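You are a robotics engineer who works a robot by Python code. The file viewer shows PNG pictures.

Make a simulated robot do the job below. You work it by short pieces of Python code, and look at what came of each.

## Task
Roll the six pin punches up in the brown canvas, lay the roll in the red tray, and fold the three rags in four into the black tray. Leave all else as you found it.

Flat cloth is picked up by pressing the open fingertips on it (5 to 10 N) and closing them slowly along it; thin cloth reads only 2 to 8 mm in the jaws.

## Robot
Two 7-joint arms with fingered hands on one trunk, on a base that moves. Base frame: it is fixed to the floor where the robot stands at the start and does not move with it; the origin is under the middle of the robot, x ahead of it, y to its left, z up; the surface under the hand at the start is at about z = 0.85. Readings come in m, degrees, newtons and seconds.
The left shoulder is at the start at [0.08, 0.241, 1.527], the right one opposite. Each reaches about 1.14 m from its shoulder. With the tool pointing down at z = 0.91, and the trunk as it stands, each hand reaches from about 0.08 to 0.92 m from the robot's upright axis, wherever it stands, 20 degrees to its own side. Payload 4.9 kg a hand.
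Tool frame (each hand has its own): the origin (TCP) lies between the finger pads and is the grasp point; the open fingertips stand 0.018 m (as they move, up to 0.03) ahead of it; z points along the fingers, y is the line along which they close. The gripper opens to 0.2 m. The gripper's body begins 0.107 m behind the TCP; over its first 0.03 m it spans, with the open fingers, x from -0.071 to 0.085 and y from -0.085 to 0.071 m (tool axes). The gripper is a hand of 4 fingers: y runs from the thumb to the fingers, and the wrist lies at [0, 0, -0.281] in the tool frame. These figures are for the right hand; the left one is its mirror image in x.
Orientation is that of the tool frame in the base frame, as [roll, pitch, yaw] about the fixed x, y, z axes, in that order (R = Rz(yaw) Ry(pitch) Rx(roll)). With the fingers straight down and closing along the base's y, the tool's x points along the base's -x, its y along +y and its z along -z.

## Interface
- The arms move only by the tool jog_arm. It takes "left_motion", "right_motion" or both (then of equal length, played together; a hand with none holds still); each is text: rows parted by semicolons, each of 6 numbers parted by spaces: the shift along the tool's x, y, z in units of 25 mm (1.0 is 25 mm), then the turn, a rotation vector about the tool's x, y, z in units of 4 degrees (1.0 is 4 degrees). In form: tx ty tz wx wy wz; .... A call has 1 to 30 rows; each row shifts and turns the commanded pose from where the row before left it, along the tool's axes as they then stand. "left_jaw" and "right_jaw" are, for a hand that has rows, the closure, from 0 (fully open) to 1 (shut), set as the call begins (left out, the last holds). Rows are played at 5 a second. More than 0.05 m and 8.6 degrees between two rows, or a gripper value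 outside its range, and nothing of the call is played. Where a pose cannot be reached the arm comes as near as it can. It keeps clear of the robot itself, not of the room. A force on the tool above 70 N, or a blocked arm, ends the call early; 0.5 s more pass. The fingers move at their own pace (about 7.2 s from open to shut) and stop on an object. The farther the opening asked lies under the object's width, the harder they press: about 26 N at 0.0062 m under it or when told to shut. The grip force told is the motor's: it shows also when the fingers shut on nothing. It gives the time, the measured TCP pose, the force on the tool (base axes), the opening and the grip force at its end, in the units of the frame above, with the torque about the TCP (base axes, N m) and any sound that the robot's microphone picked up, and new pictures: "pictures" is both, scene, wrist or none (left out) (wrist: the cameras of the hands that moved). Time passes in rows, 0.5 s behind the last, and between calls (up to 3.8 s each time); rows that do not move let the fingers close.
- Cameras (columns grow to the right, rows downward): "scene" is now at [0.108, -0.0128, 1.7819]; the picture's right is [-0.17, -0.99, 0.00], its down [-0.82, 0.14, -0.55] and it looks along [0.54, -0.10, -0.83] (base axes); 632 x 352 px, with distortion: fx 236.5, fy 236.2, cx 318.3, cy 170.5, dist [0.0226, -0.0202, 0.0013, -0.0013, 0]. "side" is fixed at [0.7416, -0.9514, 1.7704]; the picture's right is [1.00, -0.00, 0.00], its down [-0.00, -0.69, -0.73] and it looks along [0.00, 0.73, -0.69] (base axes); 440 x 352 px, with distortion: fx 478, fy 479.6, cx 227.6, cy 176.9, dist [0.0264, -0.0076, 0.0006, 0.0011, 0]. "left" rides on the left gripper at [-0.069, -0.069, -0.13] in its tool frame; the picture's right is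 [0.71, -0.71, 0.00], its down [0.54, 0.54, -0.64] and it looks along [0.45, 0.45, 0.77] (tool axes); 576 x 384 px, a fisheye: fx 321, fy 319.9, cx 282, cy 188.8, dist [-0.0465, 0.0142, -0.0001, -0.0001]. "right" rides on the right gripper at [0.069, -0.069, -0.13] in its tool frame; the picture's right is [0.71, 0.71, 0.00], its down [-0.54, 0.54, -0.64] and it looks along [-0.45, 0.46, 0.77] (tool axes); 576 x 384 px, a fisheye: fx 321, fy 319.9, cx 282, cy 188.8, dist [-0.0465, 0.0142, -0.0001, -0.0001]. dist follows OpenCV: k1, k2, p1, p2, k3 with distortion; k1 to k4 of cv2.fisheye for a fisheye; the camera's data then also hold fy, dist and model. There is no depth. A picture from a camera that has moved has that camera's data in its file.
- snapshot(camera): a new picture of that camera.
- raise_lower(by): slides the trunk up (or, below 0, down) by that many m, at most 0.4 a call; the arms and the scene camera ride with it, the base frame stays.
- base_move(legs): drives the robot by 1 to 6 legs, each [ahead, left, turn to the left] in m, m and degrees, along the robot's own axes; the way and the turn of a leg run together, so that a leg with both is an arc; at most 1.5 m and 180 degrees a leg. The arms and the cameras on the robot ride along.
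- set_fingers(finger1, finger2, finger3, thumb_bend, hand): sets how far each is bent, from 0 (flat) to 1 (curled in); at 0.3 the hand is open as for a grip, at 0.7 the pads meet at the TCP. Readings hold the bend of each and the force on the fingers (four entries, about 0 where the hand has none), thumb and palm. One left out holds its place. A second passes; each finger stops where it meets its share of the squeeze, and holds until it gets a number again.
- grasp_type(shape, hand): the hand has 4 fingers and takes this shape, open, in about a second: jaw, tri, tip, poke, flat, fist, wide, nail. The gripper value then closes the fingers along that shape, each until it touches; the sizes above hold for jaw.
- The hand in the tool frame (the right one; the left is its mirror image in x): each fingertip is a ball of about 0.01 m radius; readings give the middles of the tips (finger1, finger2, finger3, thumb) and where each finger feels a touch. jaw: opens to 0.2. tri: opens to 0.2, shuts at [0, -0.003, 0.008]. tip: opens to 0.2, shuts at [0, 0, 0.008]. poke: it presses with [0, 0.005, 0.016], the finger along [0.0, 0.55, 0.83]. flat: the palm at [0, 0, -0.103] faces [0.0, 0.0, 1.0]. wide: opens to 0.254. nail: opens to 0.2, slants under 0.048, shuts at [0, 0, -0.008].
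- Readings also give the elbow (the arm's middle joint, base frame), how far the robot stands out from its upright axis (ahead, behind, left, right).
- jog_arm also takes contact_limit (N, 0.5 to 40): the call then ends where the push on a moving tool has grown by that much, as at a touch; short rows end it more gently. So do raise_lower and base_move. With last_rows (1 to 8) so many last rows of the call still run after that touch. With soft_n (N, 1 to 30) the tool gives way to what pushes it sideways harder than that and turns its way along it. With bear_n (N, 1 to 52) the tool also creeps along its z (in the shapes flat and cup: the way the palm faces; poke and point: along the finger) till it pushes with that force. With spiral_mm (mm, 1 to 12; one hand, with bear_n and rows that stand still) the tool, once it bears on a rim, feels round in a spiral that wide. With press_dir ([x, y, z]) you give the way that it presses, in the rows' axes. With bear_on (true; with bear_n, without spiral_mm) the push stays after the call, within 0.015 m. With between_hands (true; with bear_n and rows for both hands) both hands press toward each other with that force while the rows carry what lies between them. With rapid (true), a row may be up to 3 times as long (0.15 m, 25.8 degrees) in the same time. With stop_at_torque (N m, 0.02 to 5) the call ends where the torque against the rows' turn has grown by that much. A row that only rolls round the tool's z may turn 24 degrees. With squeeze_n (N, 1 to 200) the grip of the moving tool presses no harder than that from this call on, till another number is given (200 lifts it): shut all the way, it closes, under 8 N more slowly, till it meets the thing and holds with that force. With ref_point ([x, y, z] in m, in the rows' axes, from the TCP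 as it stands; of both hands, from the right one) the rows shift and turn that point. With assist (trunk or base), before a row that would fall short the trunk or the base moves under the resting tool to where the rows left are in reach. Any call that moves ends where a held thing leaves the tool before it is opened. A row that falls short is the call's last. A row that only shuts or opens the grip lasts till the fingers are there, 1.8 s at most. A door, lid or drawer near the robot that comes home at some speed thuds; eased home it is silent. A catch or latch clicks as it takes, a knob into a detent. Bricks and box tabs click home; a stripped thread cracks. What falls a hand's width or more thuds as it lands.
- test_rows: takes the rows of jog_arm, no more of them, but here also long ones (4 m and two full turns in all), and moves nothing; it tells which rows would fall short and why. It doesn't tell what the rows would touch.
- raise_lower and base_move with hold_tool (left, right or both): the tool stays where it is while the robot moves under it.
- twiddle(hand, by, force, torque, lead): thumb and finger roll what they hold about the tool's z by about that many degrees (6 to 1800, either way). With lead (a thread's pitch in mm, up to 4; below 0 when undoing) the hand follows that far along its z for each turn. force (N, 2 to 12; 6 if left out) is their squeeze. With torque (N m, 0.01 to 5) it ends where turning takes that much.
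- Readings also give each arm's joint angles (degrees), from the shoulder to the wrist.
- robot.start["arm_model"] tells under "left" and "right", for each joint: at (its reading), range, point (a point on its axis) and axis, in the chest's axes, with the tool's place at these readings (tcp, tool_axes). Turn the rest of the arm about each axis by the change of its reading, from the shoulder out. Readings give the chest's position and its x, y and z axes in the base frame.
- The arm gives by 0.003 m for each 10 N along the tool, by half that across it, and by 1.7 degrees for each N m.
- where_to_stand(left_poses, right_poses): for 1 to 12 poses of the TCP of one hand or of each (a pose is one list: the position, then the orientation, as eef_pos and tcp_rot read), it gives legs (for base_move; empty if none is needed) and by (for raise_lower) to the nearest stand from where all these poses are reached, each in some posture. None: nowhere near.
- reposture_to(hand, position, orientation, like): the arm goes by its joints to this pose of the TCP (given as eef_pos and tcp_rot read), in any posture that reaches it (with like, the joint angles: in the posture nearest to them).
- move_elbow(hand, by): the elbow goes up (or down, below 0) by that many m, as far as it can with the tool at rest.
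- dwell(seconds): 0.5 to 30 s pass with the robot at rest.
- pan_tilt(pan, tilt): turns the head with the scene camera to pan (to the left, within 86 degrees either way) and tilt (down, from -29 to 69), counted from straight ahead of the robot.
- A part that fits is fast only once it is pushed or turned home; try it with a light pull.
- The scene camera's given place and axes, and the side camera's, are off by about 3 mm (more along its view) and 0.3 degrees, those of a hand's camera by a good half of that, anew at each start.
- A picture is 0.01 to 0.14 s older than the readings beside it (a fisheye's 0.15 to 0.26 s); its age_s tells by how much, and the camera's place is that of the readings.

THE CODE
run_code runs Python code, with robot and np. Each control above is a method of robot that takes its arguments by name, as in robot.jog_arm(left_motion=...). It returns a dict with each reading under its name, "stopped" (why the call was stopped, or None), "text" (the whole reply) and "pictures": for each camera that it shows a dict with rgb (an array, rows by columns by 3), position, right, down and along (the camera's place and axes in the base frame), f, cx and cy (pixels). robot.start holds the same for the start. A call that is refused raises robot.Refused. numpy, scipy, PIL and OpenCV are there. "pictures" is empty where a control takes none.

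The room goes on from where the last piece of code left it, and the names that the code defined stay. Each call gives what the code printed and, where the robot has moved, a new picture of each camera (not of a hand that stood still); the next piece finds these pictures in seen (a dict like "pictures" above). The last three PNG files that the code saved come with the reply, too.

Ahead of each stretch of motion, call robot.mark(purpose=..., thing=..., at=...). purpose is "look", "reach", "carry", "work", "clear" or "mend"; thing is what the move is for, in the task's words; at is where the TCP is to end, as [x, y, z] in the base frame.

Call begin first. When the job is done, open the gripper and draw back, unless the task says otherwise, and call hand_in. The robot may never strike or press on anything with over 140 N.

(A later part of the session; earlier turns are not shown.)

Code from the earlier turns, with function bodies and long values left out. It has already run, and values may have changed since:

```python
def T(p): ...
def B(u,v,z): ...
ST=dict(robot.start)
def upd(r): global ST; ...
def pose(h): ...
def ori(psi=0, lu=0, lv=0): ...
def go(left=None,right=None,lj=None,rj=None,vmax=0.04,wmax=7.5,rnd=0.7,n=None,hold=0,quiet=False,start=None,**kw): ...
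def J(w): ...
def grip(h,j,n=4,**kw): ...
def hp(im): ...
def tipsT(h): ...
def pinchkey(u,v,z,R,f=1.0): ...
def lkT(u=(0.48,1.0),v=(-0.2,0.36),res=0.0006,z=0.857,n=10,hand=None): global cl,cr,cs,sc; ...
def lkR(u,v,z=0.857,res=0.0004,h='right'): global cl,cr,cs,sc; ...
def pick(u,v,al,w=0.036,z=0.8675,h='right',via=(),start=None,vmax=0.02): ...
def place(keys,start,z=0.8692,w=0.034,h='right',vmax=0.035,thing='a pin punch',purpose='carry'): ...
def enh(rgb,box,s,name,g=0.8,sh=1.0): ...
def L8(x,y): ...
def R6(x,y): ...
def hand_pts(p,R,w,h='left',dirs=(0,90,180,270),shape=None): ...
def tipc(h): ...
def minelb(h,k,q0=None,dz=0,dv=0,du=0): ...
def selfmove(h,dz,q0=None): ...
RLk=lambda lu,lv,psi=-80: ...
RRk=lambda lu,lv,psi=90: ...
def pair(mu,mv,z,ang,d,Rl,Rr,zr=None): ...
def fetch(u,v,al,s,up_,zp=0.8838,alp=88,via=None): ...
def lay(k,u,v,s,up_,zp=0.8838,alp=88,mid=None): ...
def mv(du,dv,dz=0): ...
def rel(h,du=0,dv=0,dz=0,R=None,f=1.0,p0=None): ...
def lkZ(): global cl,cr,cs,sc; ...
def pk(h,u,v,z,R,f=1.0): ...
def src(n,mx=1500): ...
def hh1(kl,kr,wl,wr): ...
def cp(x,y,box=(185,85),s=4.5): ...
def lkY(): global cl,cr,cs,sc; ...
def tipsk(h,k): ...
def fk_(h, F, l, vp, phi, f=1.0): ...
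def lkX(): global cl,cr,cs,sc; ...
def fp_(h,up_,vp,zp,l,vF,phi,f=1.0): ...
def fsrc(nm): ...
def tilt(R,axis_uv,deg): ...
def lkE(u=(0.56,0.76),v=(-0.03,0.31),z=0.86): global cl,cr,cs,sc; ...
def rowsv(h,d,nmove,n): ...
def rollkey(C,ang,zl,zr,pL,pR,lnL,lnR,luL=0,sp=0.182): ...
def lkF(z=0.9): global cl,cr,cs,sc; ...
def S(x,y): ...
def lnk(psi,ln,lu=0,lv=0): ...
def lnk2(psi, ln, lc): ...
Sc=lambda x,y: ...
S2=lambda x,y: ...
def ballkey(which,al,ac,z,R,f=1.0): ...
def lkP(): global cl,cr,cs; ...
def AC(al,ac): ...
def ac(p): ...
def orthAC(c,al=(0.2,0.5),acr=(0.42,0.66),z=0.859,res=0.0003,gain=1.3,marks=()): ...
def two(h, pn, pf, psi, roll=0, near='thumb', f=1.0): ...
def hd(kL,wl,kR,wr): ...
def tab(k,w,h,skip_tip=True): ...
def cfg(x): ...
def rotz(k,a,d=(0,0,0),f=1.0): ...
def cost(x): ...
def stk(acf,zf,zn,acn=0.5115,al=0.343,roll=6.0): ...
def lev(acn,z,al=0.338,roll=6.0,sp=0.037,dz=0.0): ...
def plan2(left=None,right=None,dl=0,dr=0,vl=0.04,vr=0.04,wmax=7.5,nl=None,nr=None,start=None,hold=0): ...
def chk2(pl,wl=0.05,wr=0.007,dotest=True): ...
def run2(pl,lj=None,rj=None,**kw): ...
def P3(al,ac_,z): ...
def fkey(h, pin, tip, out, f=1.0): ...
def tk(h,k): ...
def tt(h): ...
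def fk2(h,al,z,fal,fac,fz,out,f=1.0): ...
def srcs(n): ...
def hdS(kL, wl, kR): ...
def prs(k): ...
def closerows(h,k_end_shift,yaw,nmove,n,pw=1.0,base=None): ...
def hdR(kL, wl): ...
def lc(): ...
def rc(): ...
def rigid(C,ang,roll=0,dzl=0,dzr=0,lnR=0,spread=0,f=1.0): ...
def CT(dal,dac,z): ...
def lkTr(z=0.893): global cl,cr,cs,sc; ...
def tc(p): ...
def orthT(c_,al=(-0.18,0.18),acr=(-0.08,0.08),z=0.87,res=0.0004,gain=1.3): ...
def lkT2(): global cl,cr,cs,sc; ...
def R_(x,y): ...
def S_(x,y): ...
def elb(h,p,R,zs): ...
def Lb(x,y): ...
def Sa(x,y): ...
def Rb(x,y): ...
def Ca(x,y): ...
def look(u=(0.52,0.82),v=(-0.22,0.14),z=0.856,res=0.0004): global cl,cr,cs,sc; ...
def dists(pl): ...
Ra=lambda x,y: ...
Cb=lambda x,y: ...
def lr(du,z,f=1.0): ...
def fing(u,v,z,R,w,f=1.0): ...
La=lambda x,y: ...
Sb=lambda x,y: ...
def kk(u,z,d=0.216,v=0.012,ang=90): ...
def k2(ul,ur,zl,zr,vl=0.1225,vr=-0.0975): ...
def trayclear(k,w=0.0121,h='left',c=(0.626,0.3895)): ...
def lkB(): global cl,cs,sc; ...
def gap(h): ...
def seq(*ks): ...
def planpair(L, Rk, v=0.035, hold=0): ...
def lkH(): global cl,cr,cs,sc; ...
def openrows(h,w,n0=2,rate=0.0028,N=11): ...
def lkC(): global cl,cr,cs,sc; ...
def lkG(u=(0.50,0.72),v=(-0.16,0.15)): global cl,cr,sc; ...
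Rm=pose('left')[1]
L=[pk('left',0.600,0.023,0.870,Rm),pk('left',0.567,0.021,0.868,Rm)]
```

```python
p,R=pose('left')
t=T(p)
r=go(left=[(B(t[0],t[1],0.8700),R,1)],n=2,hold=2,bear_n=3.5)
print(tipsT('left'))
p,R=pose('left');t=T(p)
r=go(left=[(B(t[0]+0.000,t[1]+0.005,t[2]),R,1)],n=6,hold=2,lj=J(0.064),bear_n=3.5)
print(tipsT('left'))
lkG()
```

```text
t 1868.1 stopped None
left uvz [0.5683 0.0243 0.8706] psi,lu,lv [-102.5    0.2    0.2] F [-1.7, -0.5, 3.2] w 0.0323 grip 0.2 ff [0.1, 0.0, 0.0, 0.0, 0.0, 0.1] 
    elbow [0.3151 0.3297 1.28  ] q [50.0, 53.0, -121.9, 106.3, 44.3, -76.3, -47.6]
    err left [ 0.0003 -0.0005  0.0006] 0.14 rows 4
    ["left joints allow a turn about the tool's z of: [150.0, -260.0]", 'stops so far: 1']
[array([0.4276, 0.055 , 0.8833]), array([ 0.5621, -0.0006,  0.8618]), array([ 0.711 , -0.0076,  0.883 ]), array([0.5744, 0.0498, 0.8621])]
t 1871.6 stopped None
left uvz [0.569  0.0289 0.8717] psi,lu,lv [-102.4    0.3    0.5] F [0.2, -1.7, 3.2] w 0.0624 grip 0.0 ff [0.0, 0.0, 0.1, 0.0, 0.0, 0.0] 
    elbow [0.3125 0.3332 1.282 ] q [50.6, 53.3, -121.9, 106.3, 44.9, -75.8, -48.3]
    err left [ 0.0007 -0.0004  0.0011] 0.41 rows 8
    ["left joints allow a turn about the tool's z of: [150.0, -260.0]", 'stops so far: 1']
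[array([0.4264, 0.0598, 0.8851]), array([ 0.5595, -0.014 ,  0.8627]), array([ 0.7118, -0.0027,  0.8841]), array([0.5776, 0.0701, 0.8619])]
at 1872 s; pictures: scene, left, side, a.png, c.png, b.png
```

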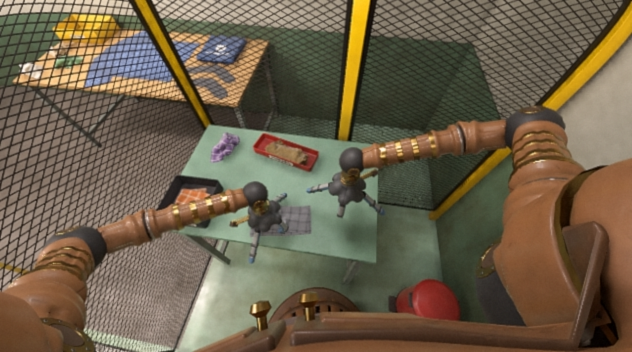

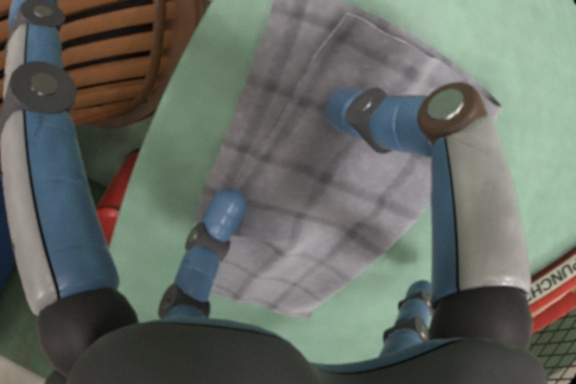

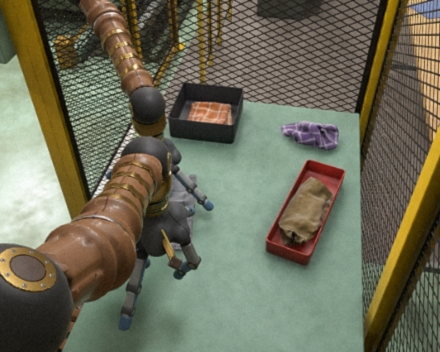

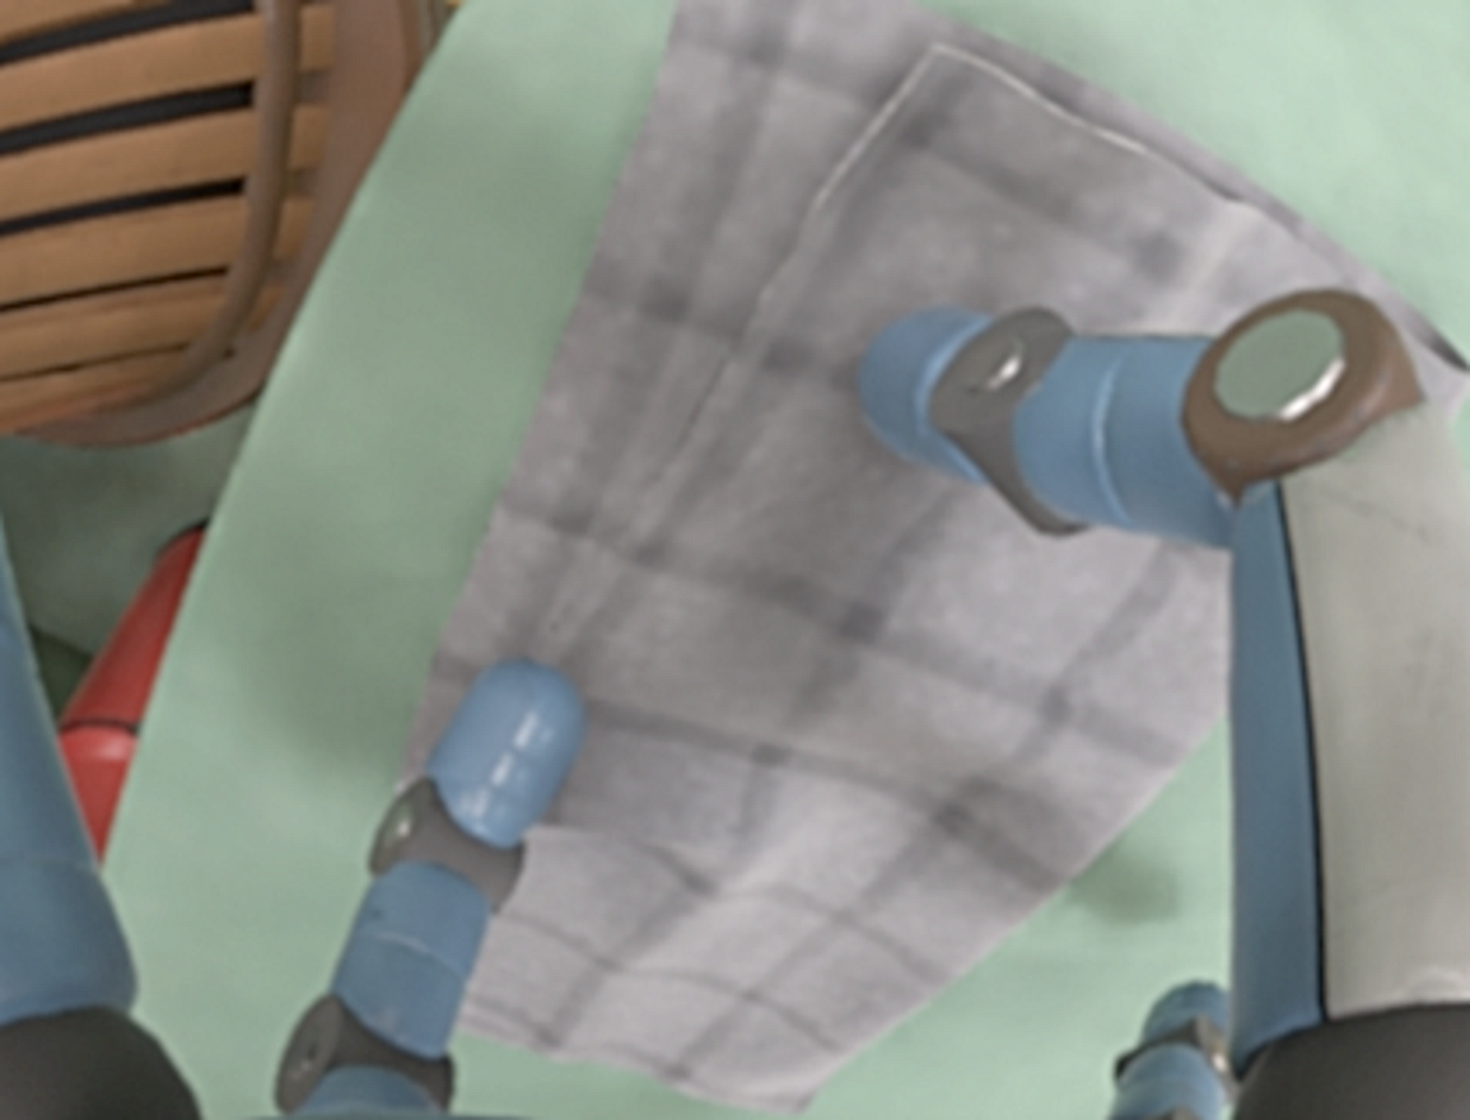

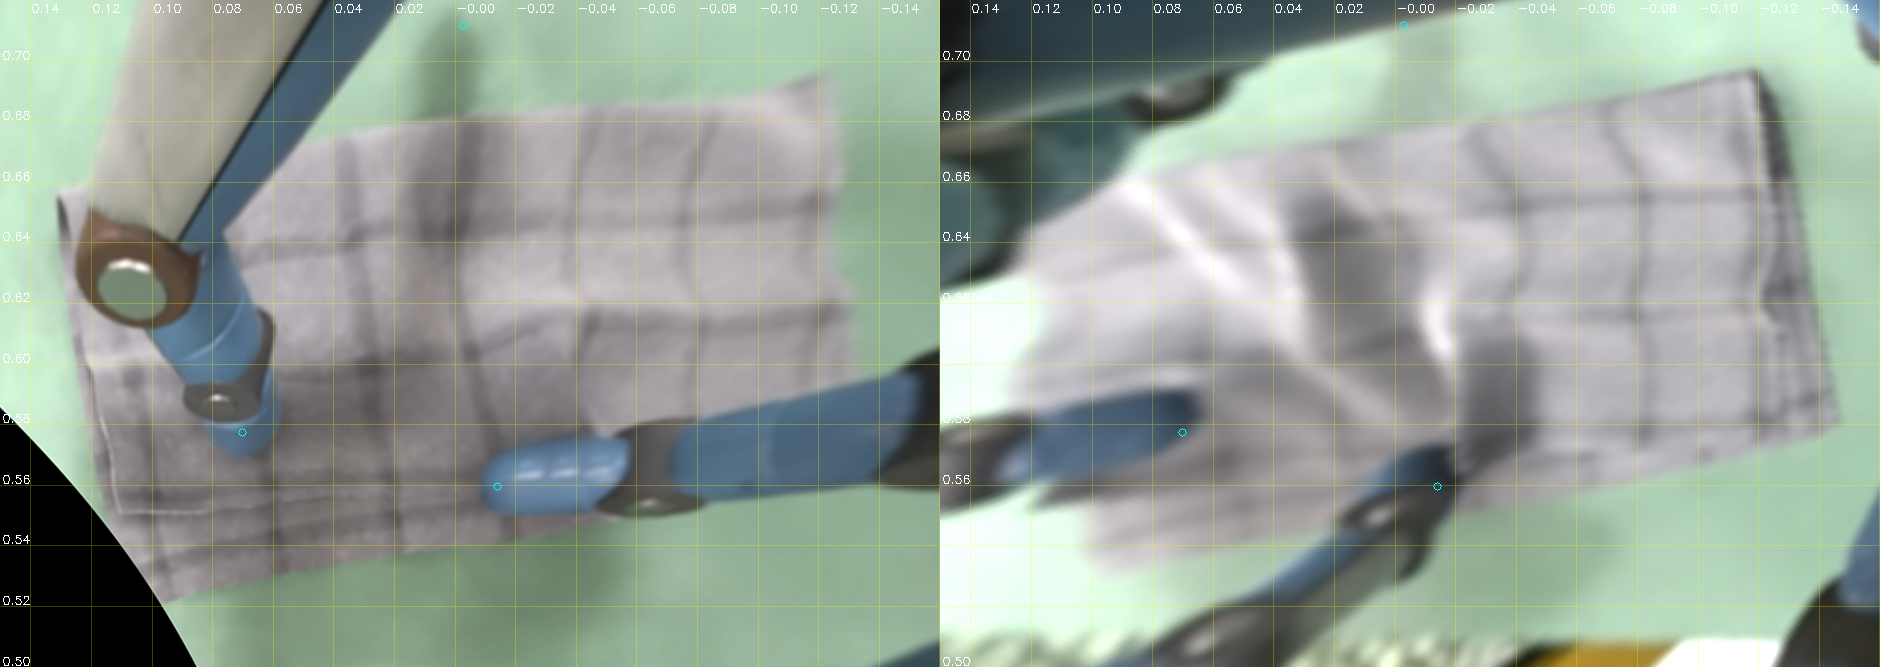

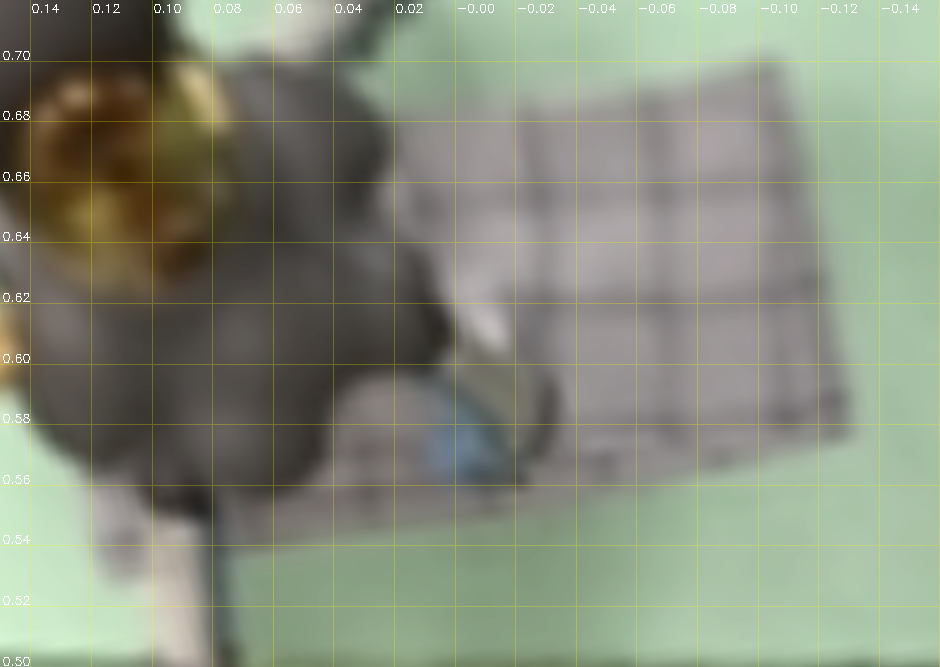

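```python
p,R=pose('left');t=T(p)
Rg=ori(281)
robot.mark(purpose='reach',thing='grey rag',at=list(B(0.612,-0.004,0.868)))
pl=plan2(left=[(B(t[0],t[1],0.90),R,0.7),pinchkey(0.612,-0.004,0.915,Rg)],vl=0.025)
chk2(pl,0.05,0.053)
r=run2(pl)
r=grip('left',J(0.05),2)
lkG(u=(0.49,0.72),v=(-0.16,0.15))
```

```text
hand-hand [113, 109, 106, 105, 87, 68, 60]
left black,red,table,lf,bf [176.2 129.4  15.3 430.6 364.2] [0 6 0 0 6]
   elbow v 0.298 0.335 q [  46.   49. -110.  106.   45.  -86.  -28.]
every row is in reach
t 1873.4 stopped None
left uvz [ 0.6115 -0.0045  0.921 ] psi,lu,lv [-78.7  -0.2  -0.6] F [1.1, -1.0, -0.6] w 0.0637 grip 0.1 ff [0.0, 0.1, 0.0, 0.0, 0.0, 0.0] 
    elbow [0.3302 0.2968 1.257 ] q [46.0, 48.1, -110.5, 106.8, 43.5, -87.0, -26.6]
    err left [-0.0005 -0.0005 -0.002 ] 0.74 rows 7
    ['stops so far: 1']
t 1874.7 stopped None
left uvz [ 0.6114 -0.0041  0.9209] psi,lu,lv [-78.8  -0.3  -0.6] F [1.1, -0.9, -0.5] w 0.0505 grip 0.0 ff [0.0, 0.0, 0.0, 0.0, 0.0, 0.1] 
    elbow [0.3301 0.2978 1.257 ] q [46.1, 48.1, -110.6, 106.8, 43.5, -86.9, -26.8]
   tips [[-0.14, 0.0004, -0.0077], [-0.0001, 0.0345, 0.0081], [0.1397, -0.0002, -0.0075], [-0.0003, -0.0353, 0.0083]]
at 1875 s; pictures: scene, left, side, a.png, c.png, b.png
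```

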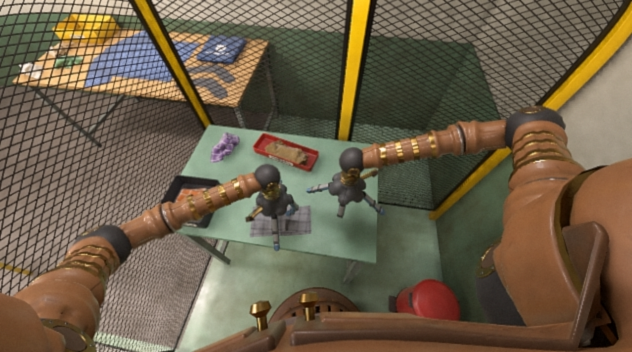

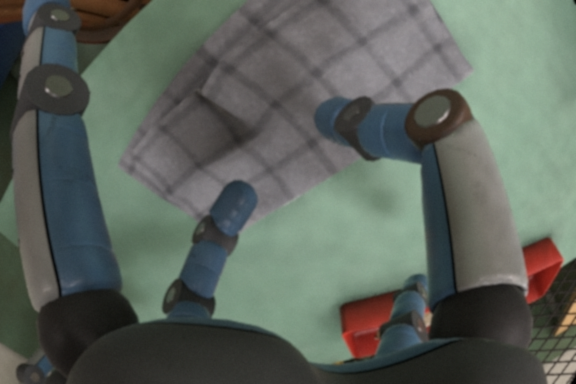

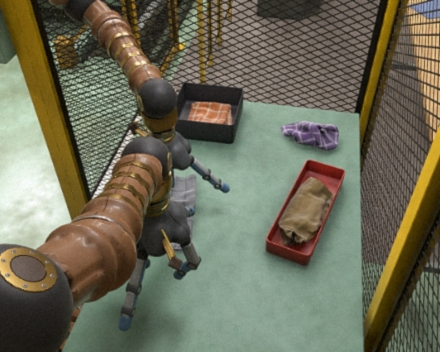

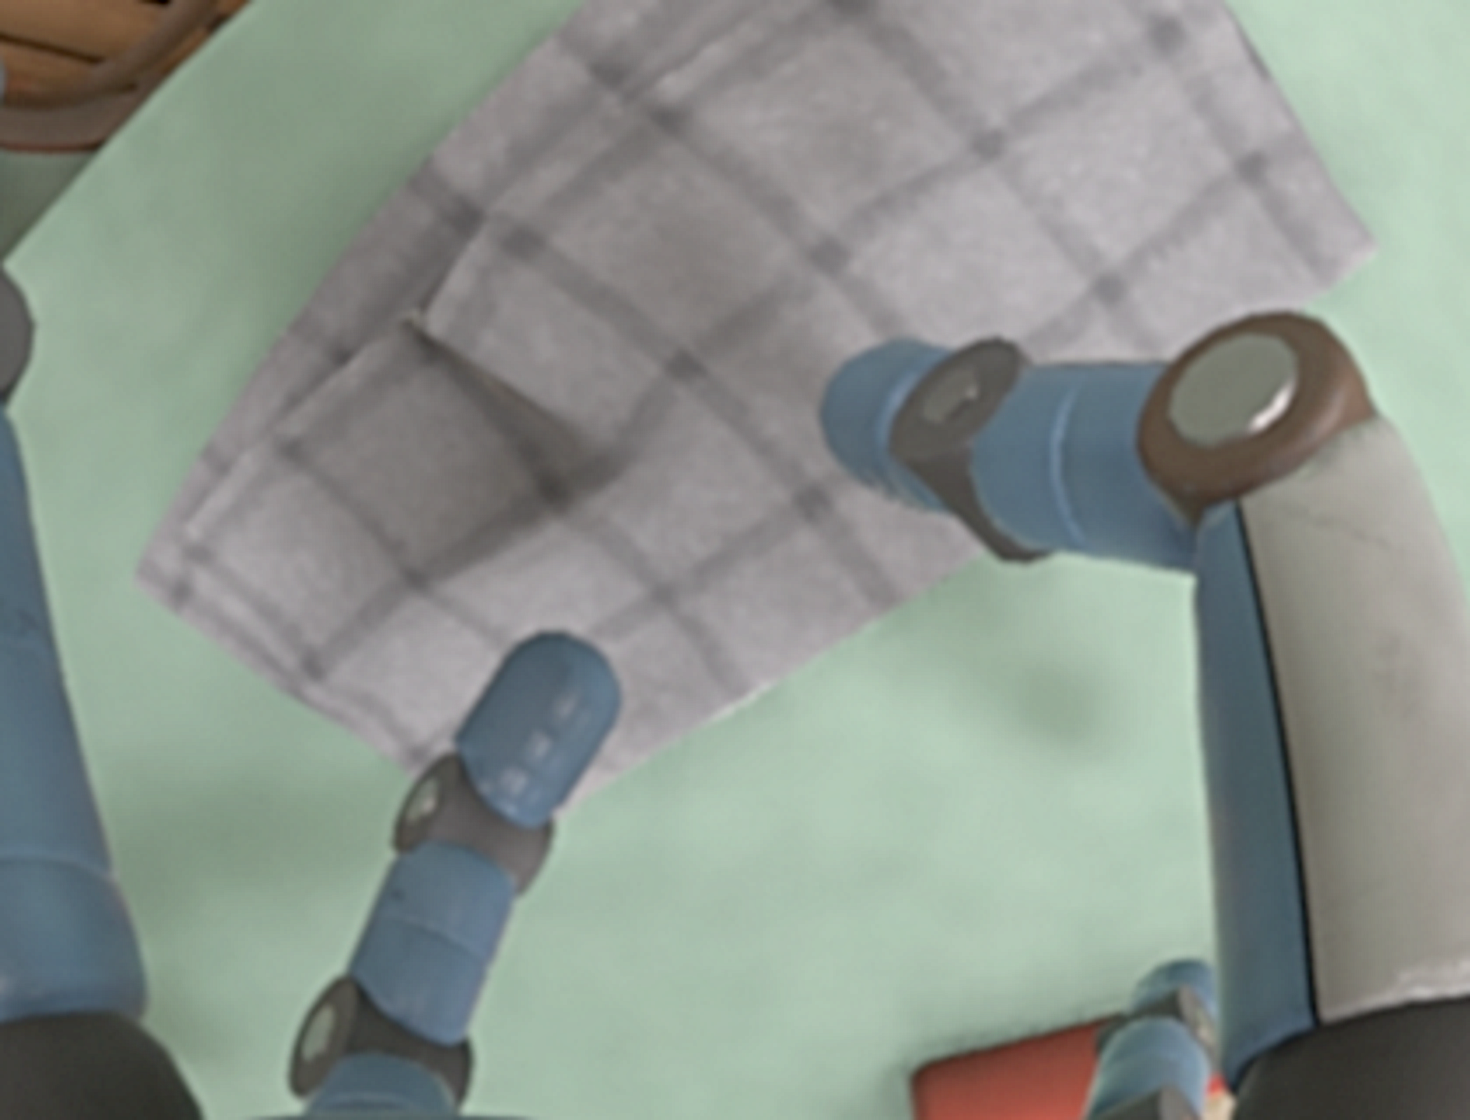

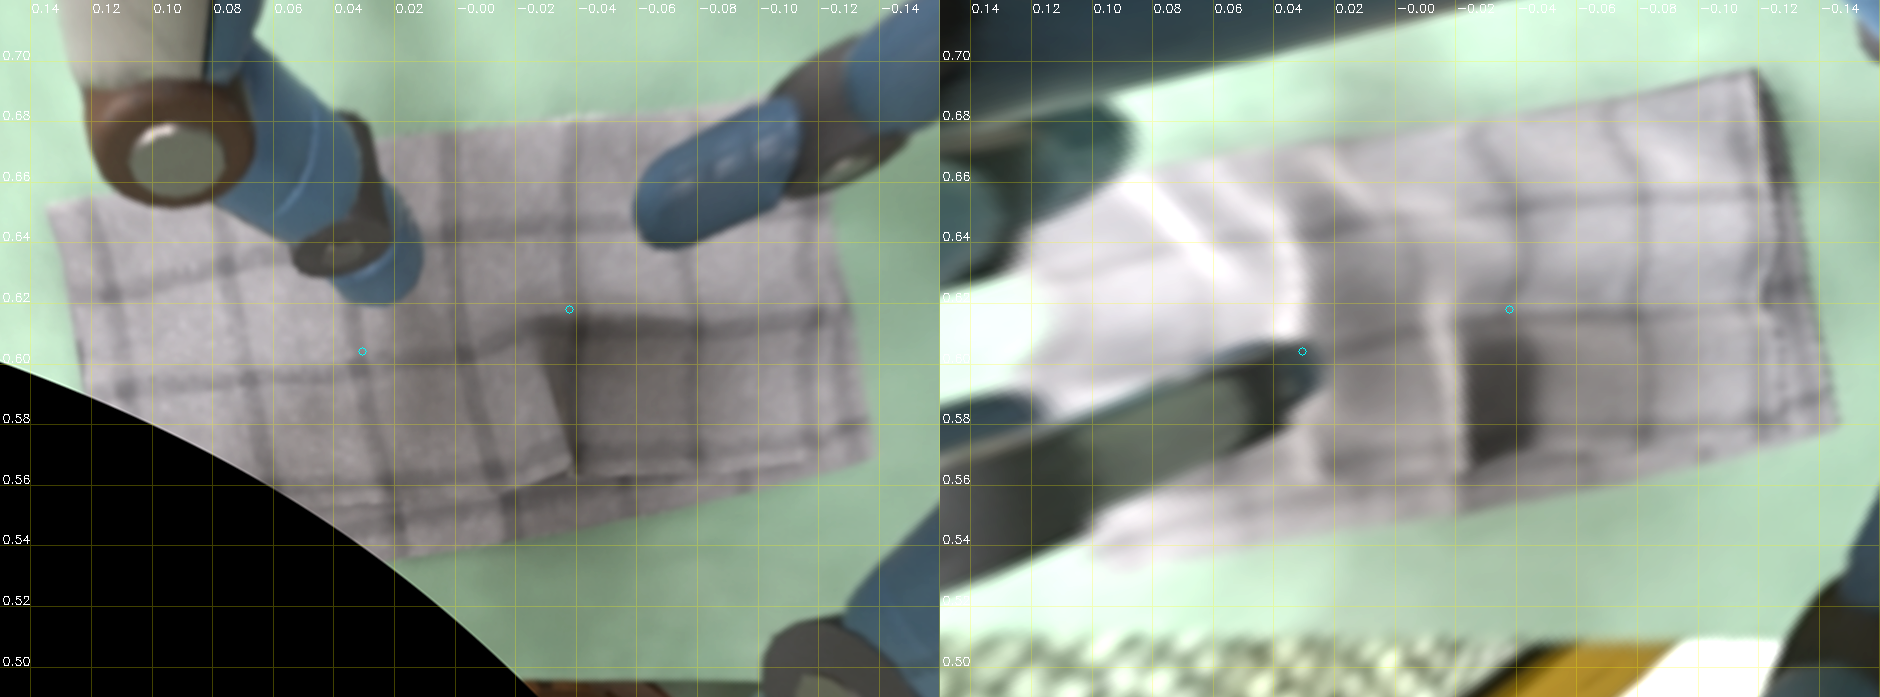

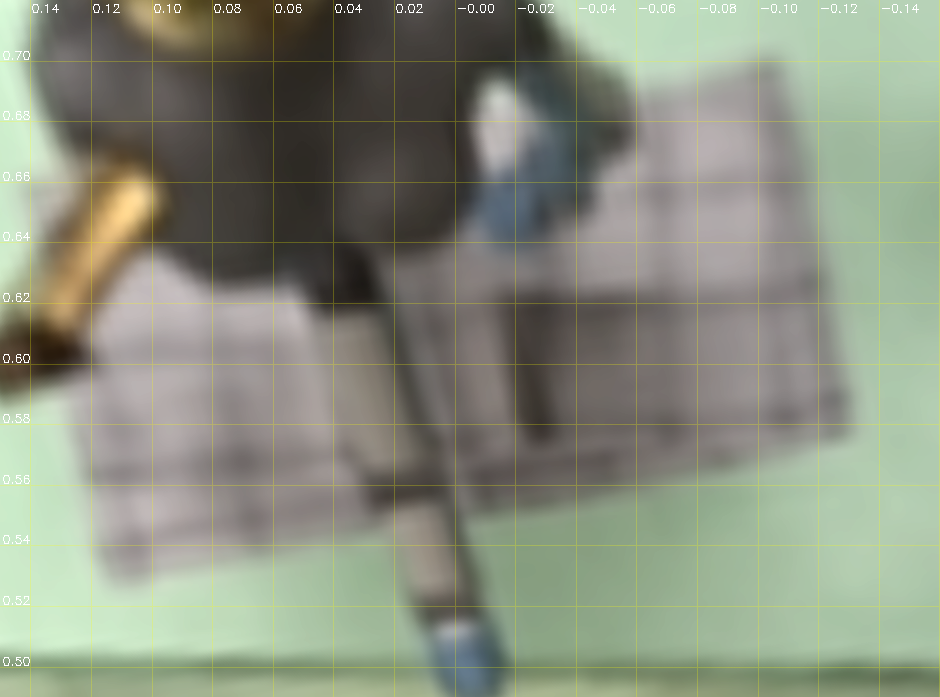

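```python
Rg=ori(280.7)
k=pinchkey(0.611,-0.003,0.8603,Rg)
robot.mark(purpose='reach',thing='grey rag',at=list(k[0]))
r=go(left=[pinchkey(0.611,-0.003,0.875,Rg,0.8),(k[0],k[1],0.4)],vmax=0.02,hold=1)
print(tipsT('left'))
r=grip('left',1.0,12,bear_n=8)
print(gap('left'),tipsT('left'))
lkG(u=(0.49,0.72),v=(-0.16,0.15))
```

```text
t 1876.3 stopped None
left uvz [ 0.6109 -0.0031  0.8702] psi,lu,lv [-79.3  -0.1  -0.1] F [0.5, -0.7, 4.8] w 0.0508 grip 0.0 ff [0.1, 0.0, 0.1, 0.0, 0.1, 0.0] 
    elbow [0.3242 0.2856 1.244 ] q [46.0, 45.9, -112.9, 100.6, 41.7, -81.5, -29.6]
    err left [-0.0001 -0.0001  0.0019] 0.14 rows 7
    ["left joints allow a turn about the tool's z of: [170.0, -310.0]", 'stops so far: 1']
[array([ 0.4677, -0.0299,  0.883 ]), array([ 0.6172, -0.037 ,  0.862 ]), array([0.7481, 0.023 , 0.8779]), array([0.6041, 0.0315, 0.862 ])]
t 1880.8 stopped None
left uvz [ 0.6113 -0.0029  0.871 ] psi,lu,lv [-79.3  -0.2  -0. ] F [1.0, -1.6, 8.1] w 0.0 grip 25.8 ff [0.0, 0.0, 0.0, 0.1, 0.1, 0.1] 
    elbow [0.324  0.2865 1.244 ] q [46.1, 45.9, -112.9, 100.7, 41.6, -81.5, -29.6]
   tips [[-0.1162, -0.0005, 0.0054], [0.0003, 0.0116, 0.0086], [0.116, 0.0007, 0.006], [-0.0003, -0.0089, 0.0093]]
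0.0205 [array([ 0.497 , -0.024 ,  0.8652]), array([ 0.6138, -0.0143,  0.8624]), array([0.7254, 0.0179, 0.8654]), array([0.6094, 0.0057, 0.8617])]
at 1881 s; pictures: scene, left, side, a.png, c.png, b.png
```

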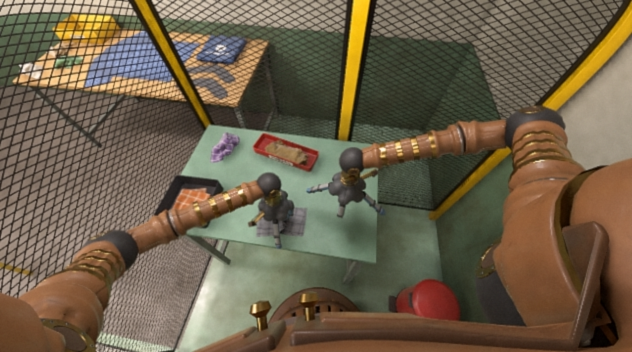

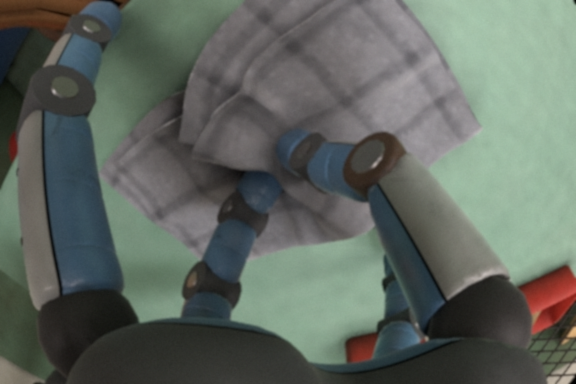

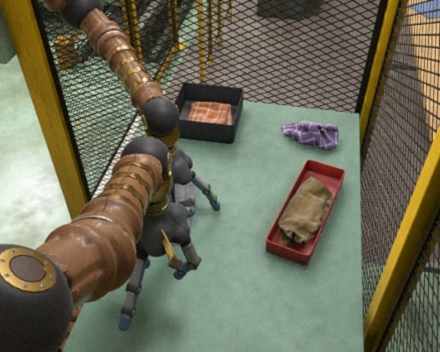

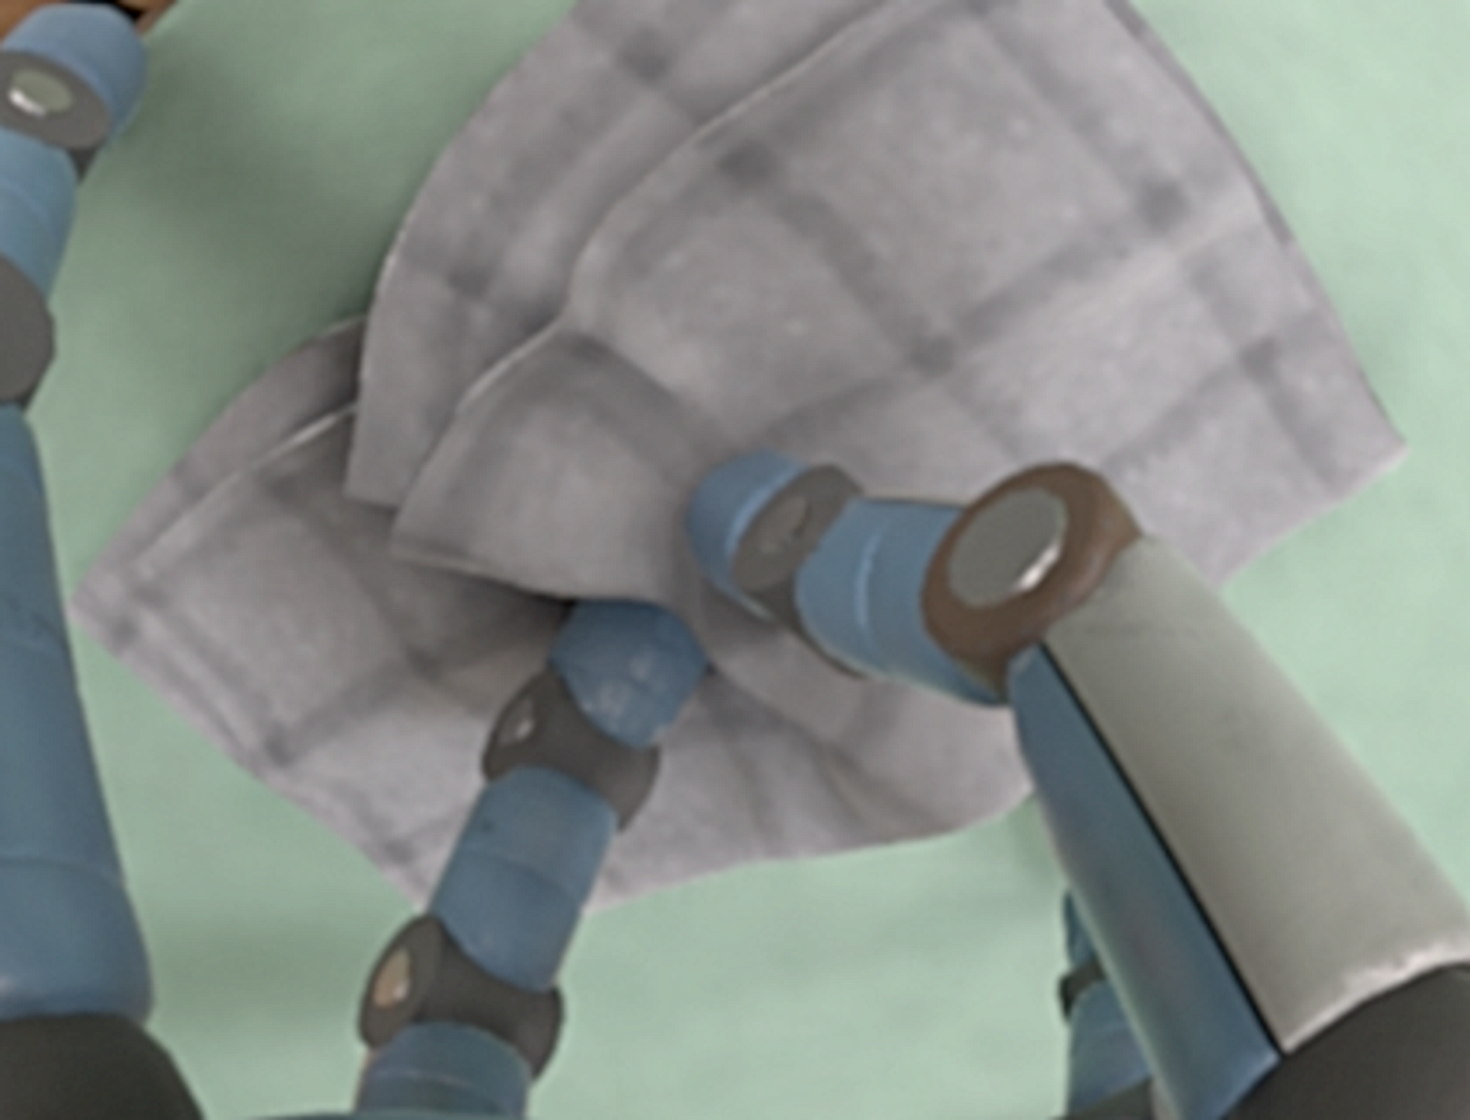

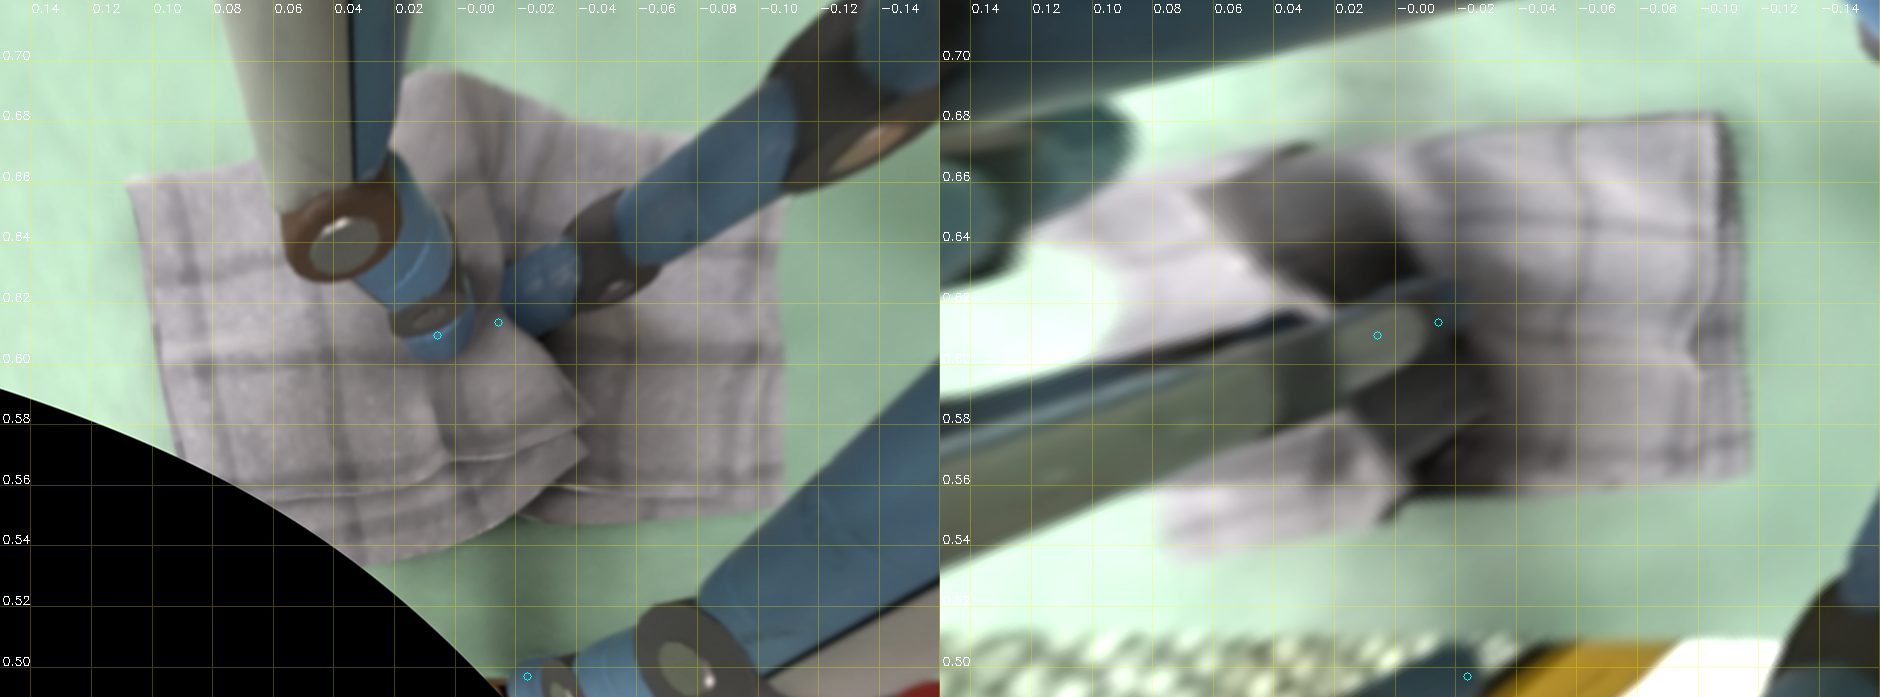

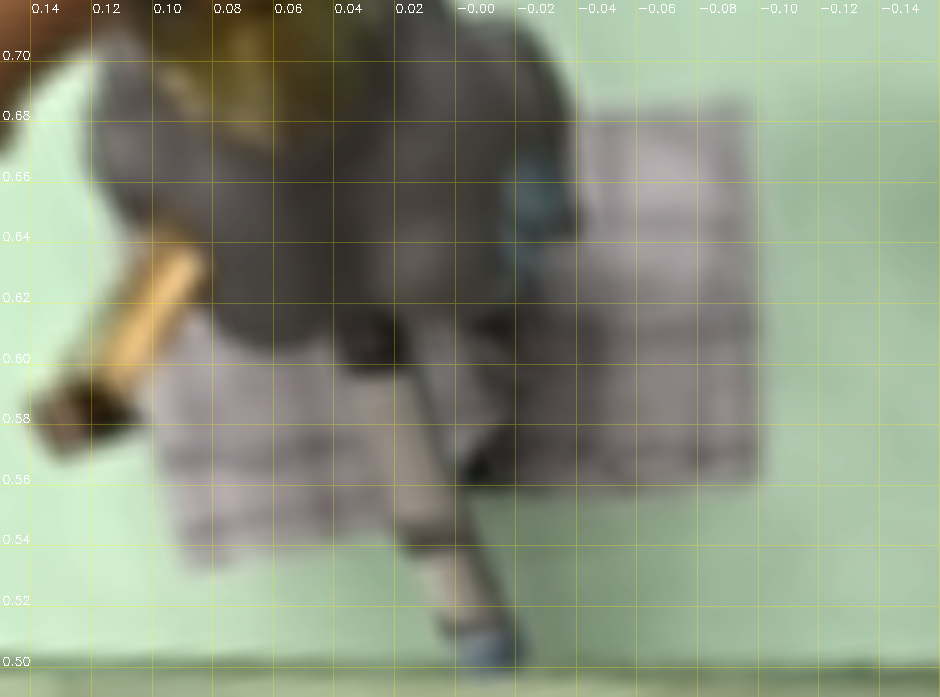

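```python
robot.mark(purpose='work',thing='grey rag',at=list(B(0.615,0.0,1.0)))
r=upd(robot.set_fingers(finger1=0,finger3=0,hand='left'));ST['left_shape']='tip'
print(ST['left_fingertips'],gap('left'))
if gap('left')>0.017:
    p,R=pose('left');t=T(p)
    r=go(left=[(B(t[0],t[1],0.93),R,1.0),(B(t[0]+0.003,t[1],1.0),R,1.0)],vmax=0.02)
    print(gap('left'))
    lkH()
```

```text
[[-0.1376, 0.0006, -0.0082], [0.0003, 0.0116, 0.0086], [0.1369, -0.0003, -0.008], [-0.0003, -0.0089, 0.0093]] 0.0205
t 1884.1 stopped None
left uvz [ 0.6149 -0.0028  0.9982] psi,lu,lv [-79.3  -0.1  -0. ] F [-0.6, -0.5, -0.4] w 0.1267 grip 0.1 ff [0.0, 0.0, 0.1, 0.0, 0.0, 0.0] 
    elbow [0.3407 0.3119 1.277 ] q [45.7, 51.1, -104.9, 114.1, 48.6, -94.2, -25.4]
    err left [ 0.0006  0.0001 -0.0018] 0.1 rows 9
    ["left joints allow a turn about the tool's z of: [180.0, -230.0]", 'stops so far: 1']
0.0205
at 1885 s; pictures: scene, left, side, a.png, b.png
```

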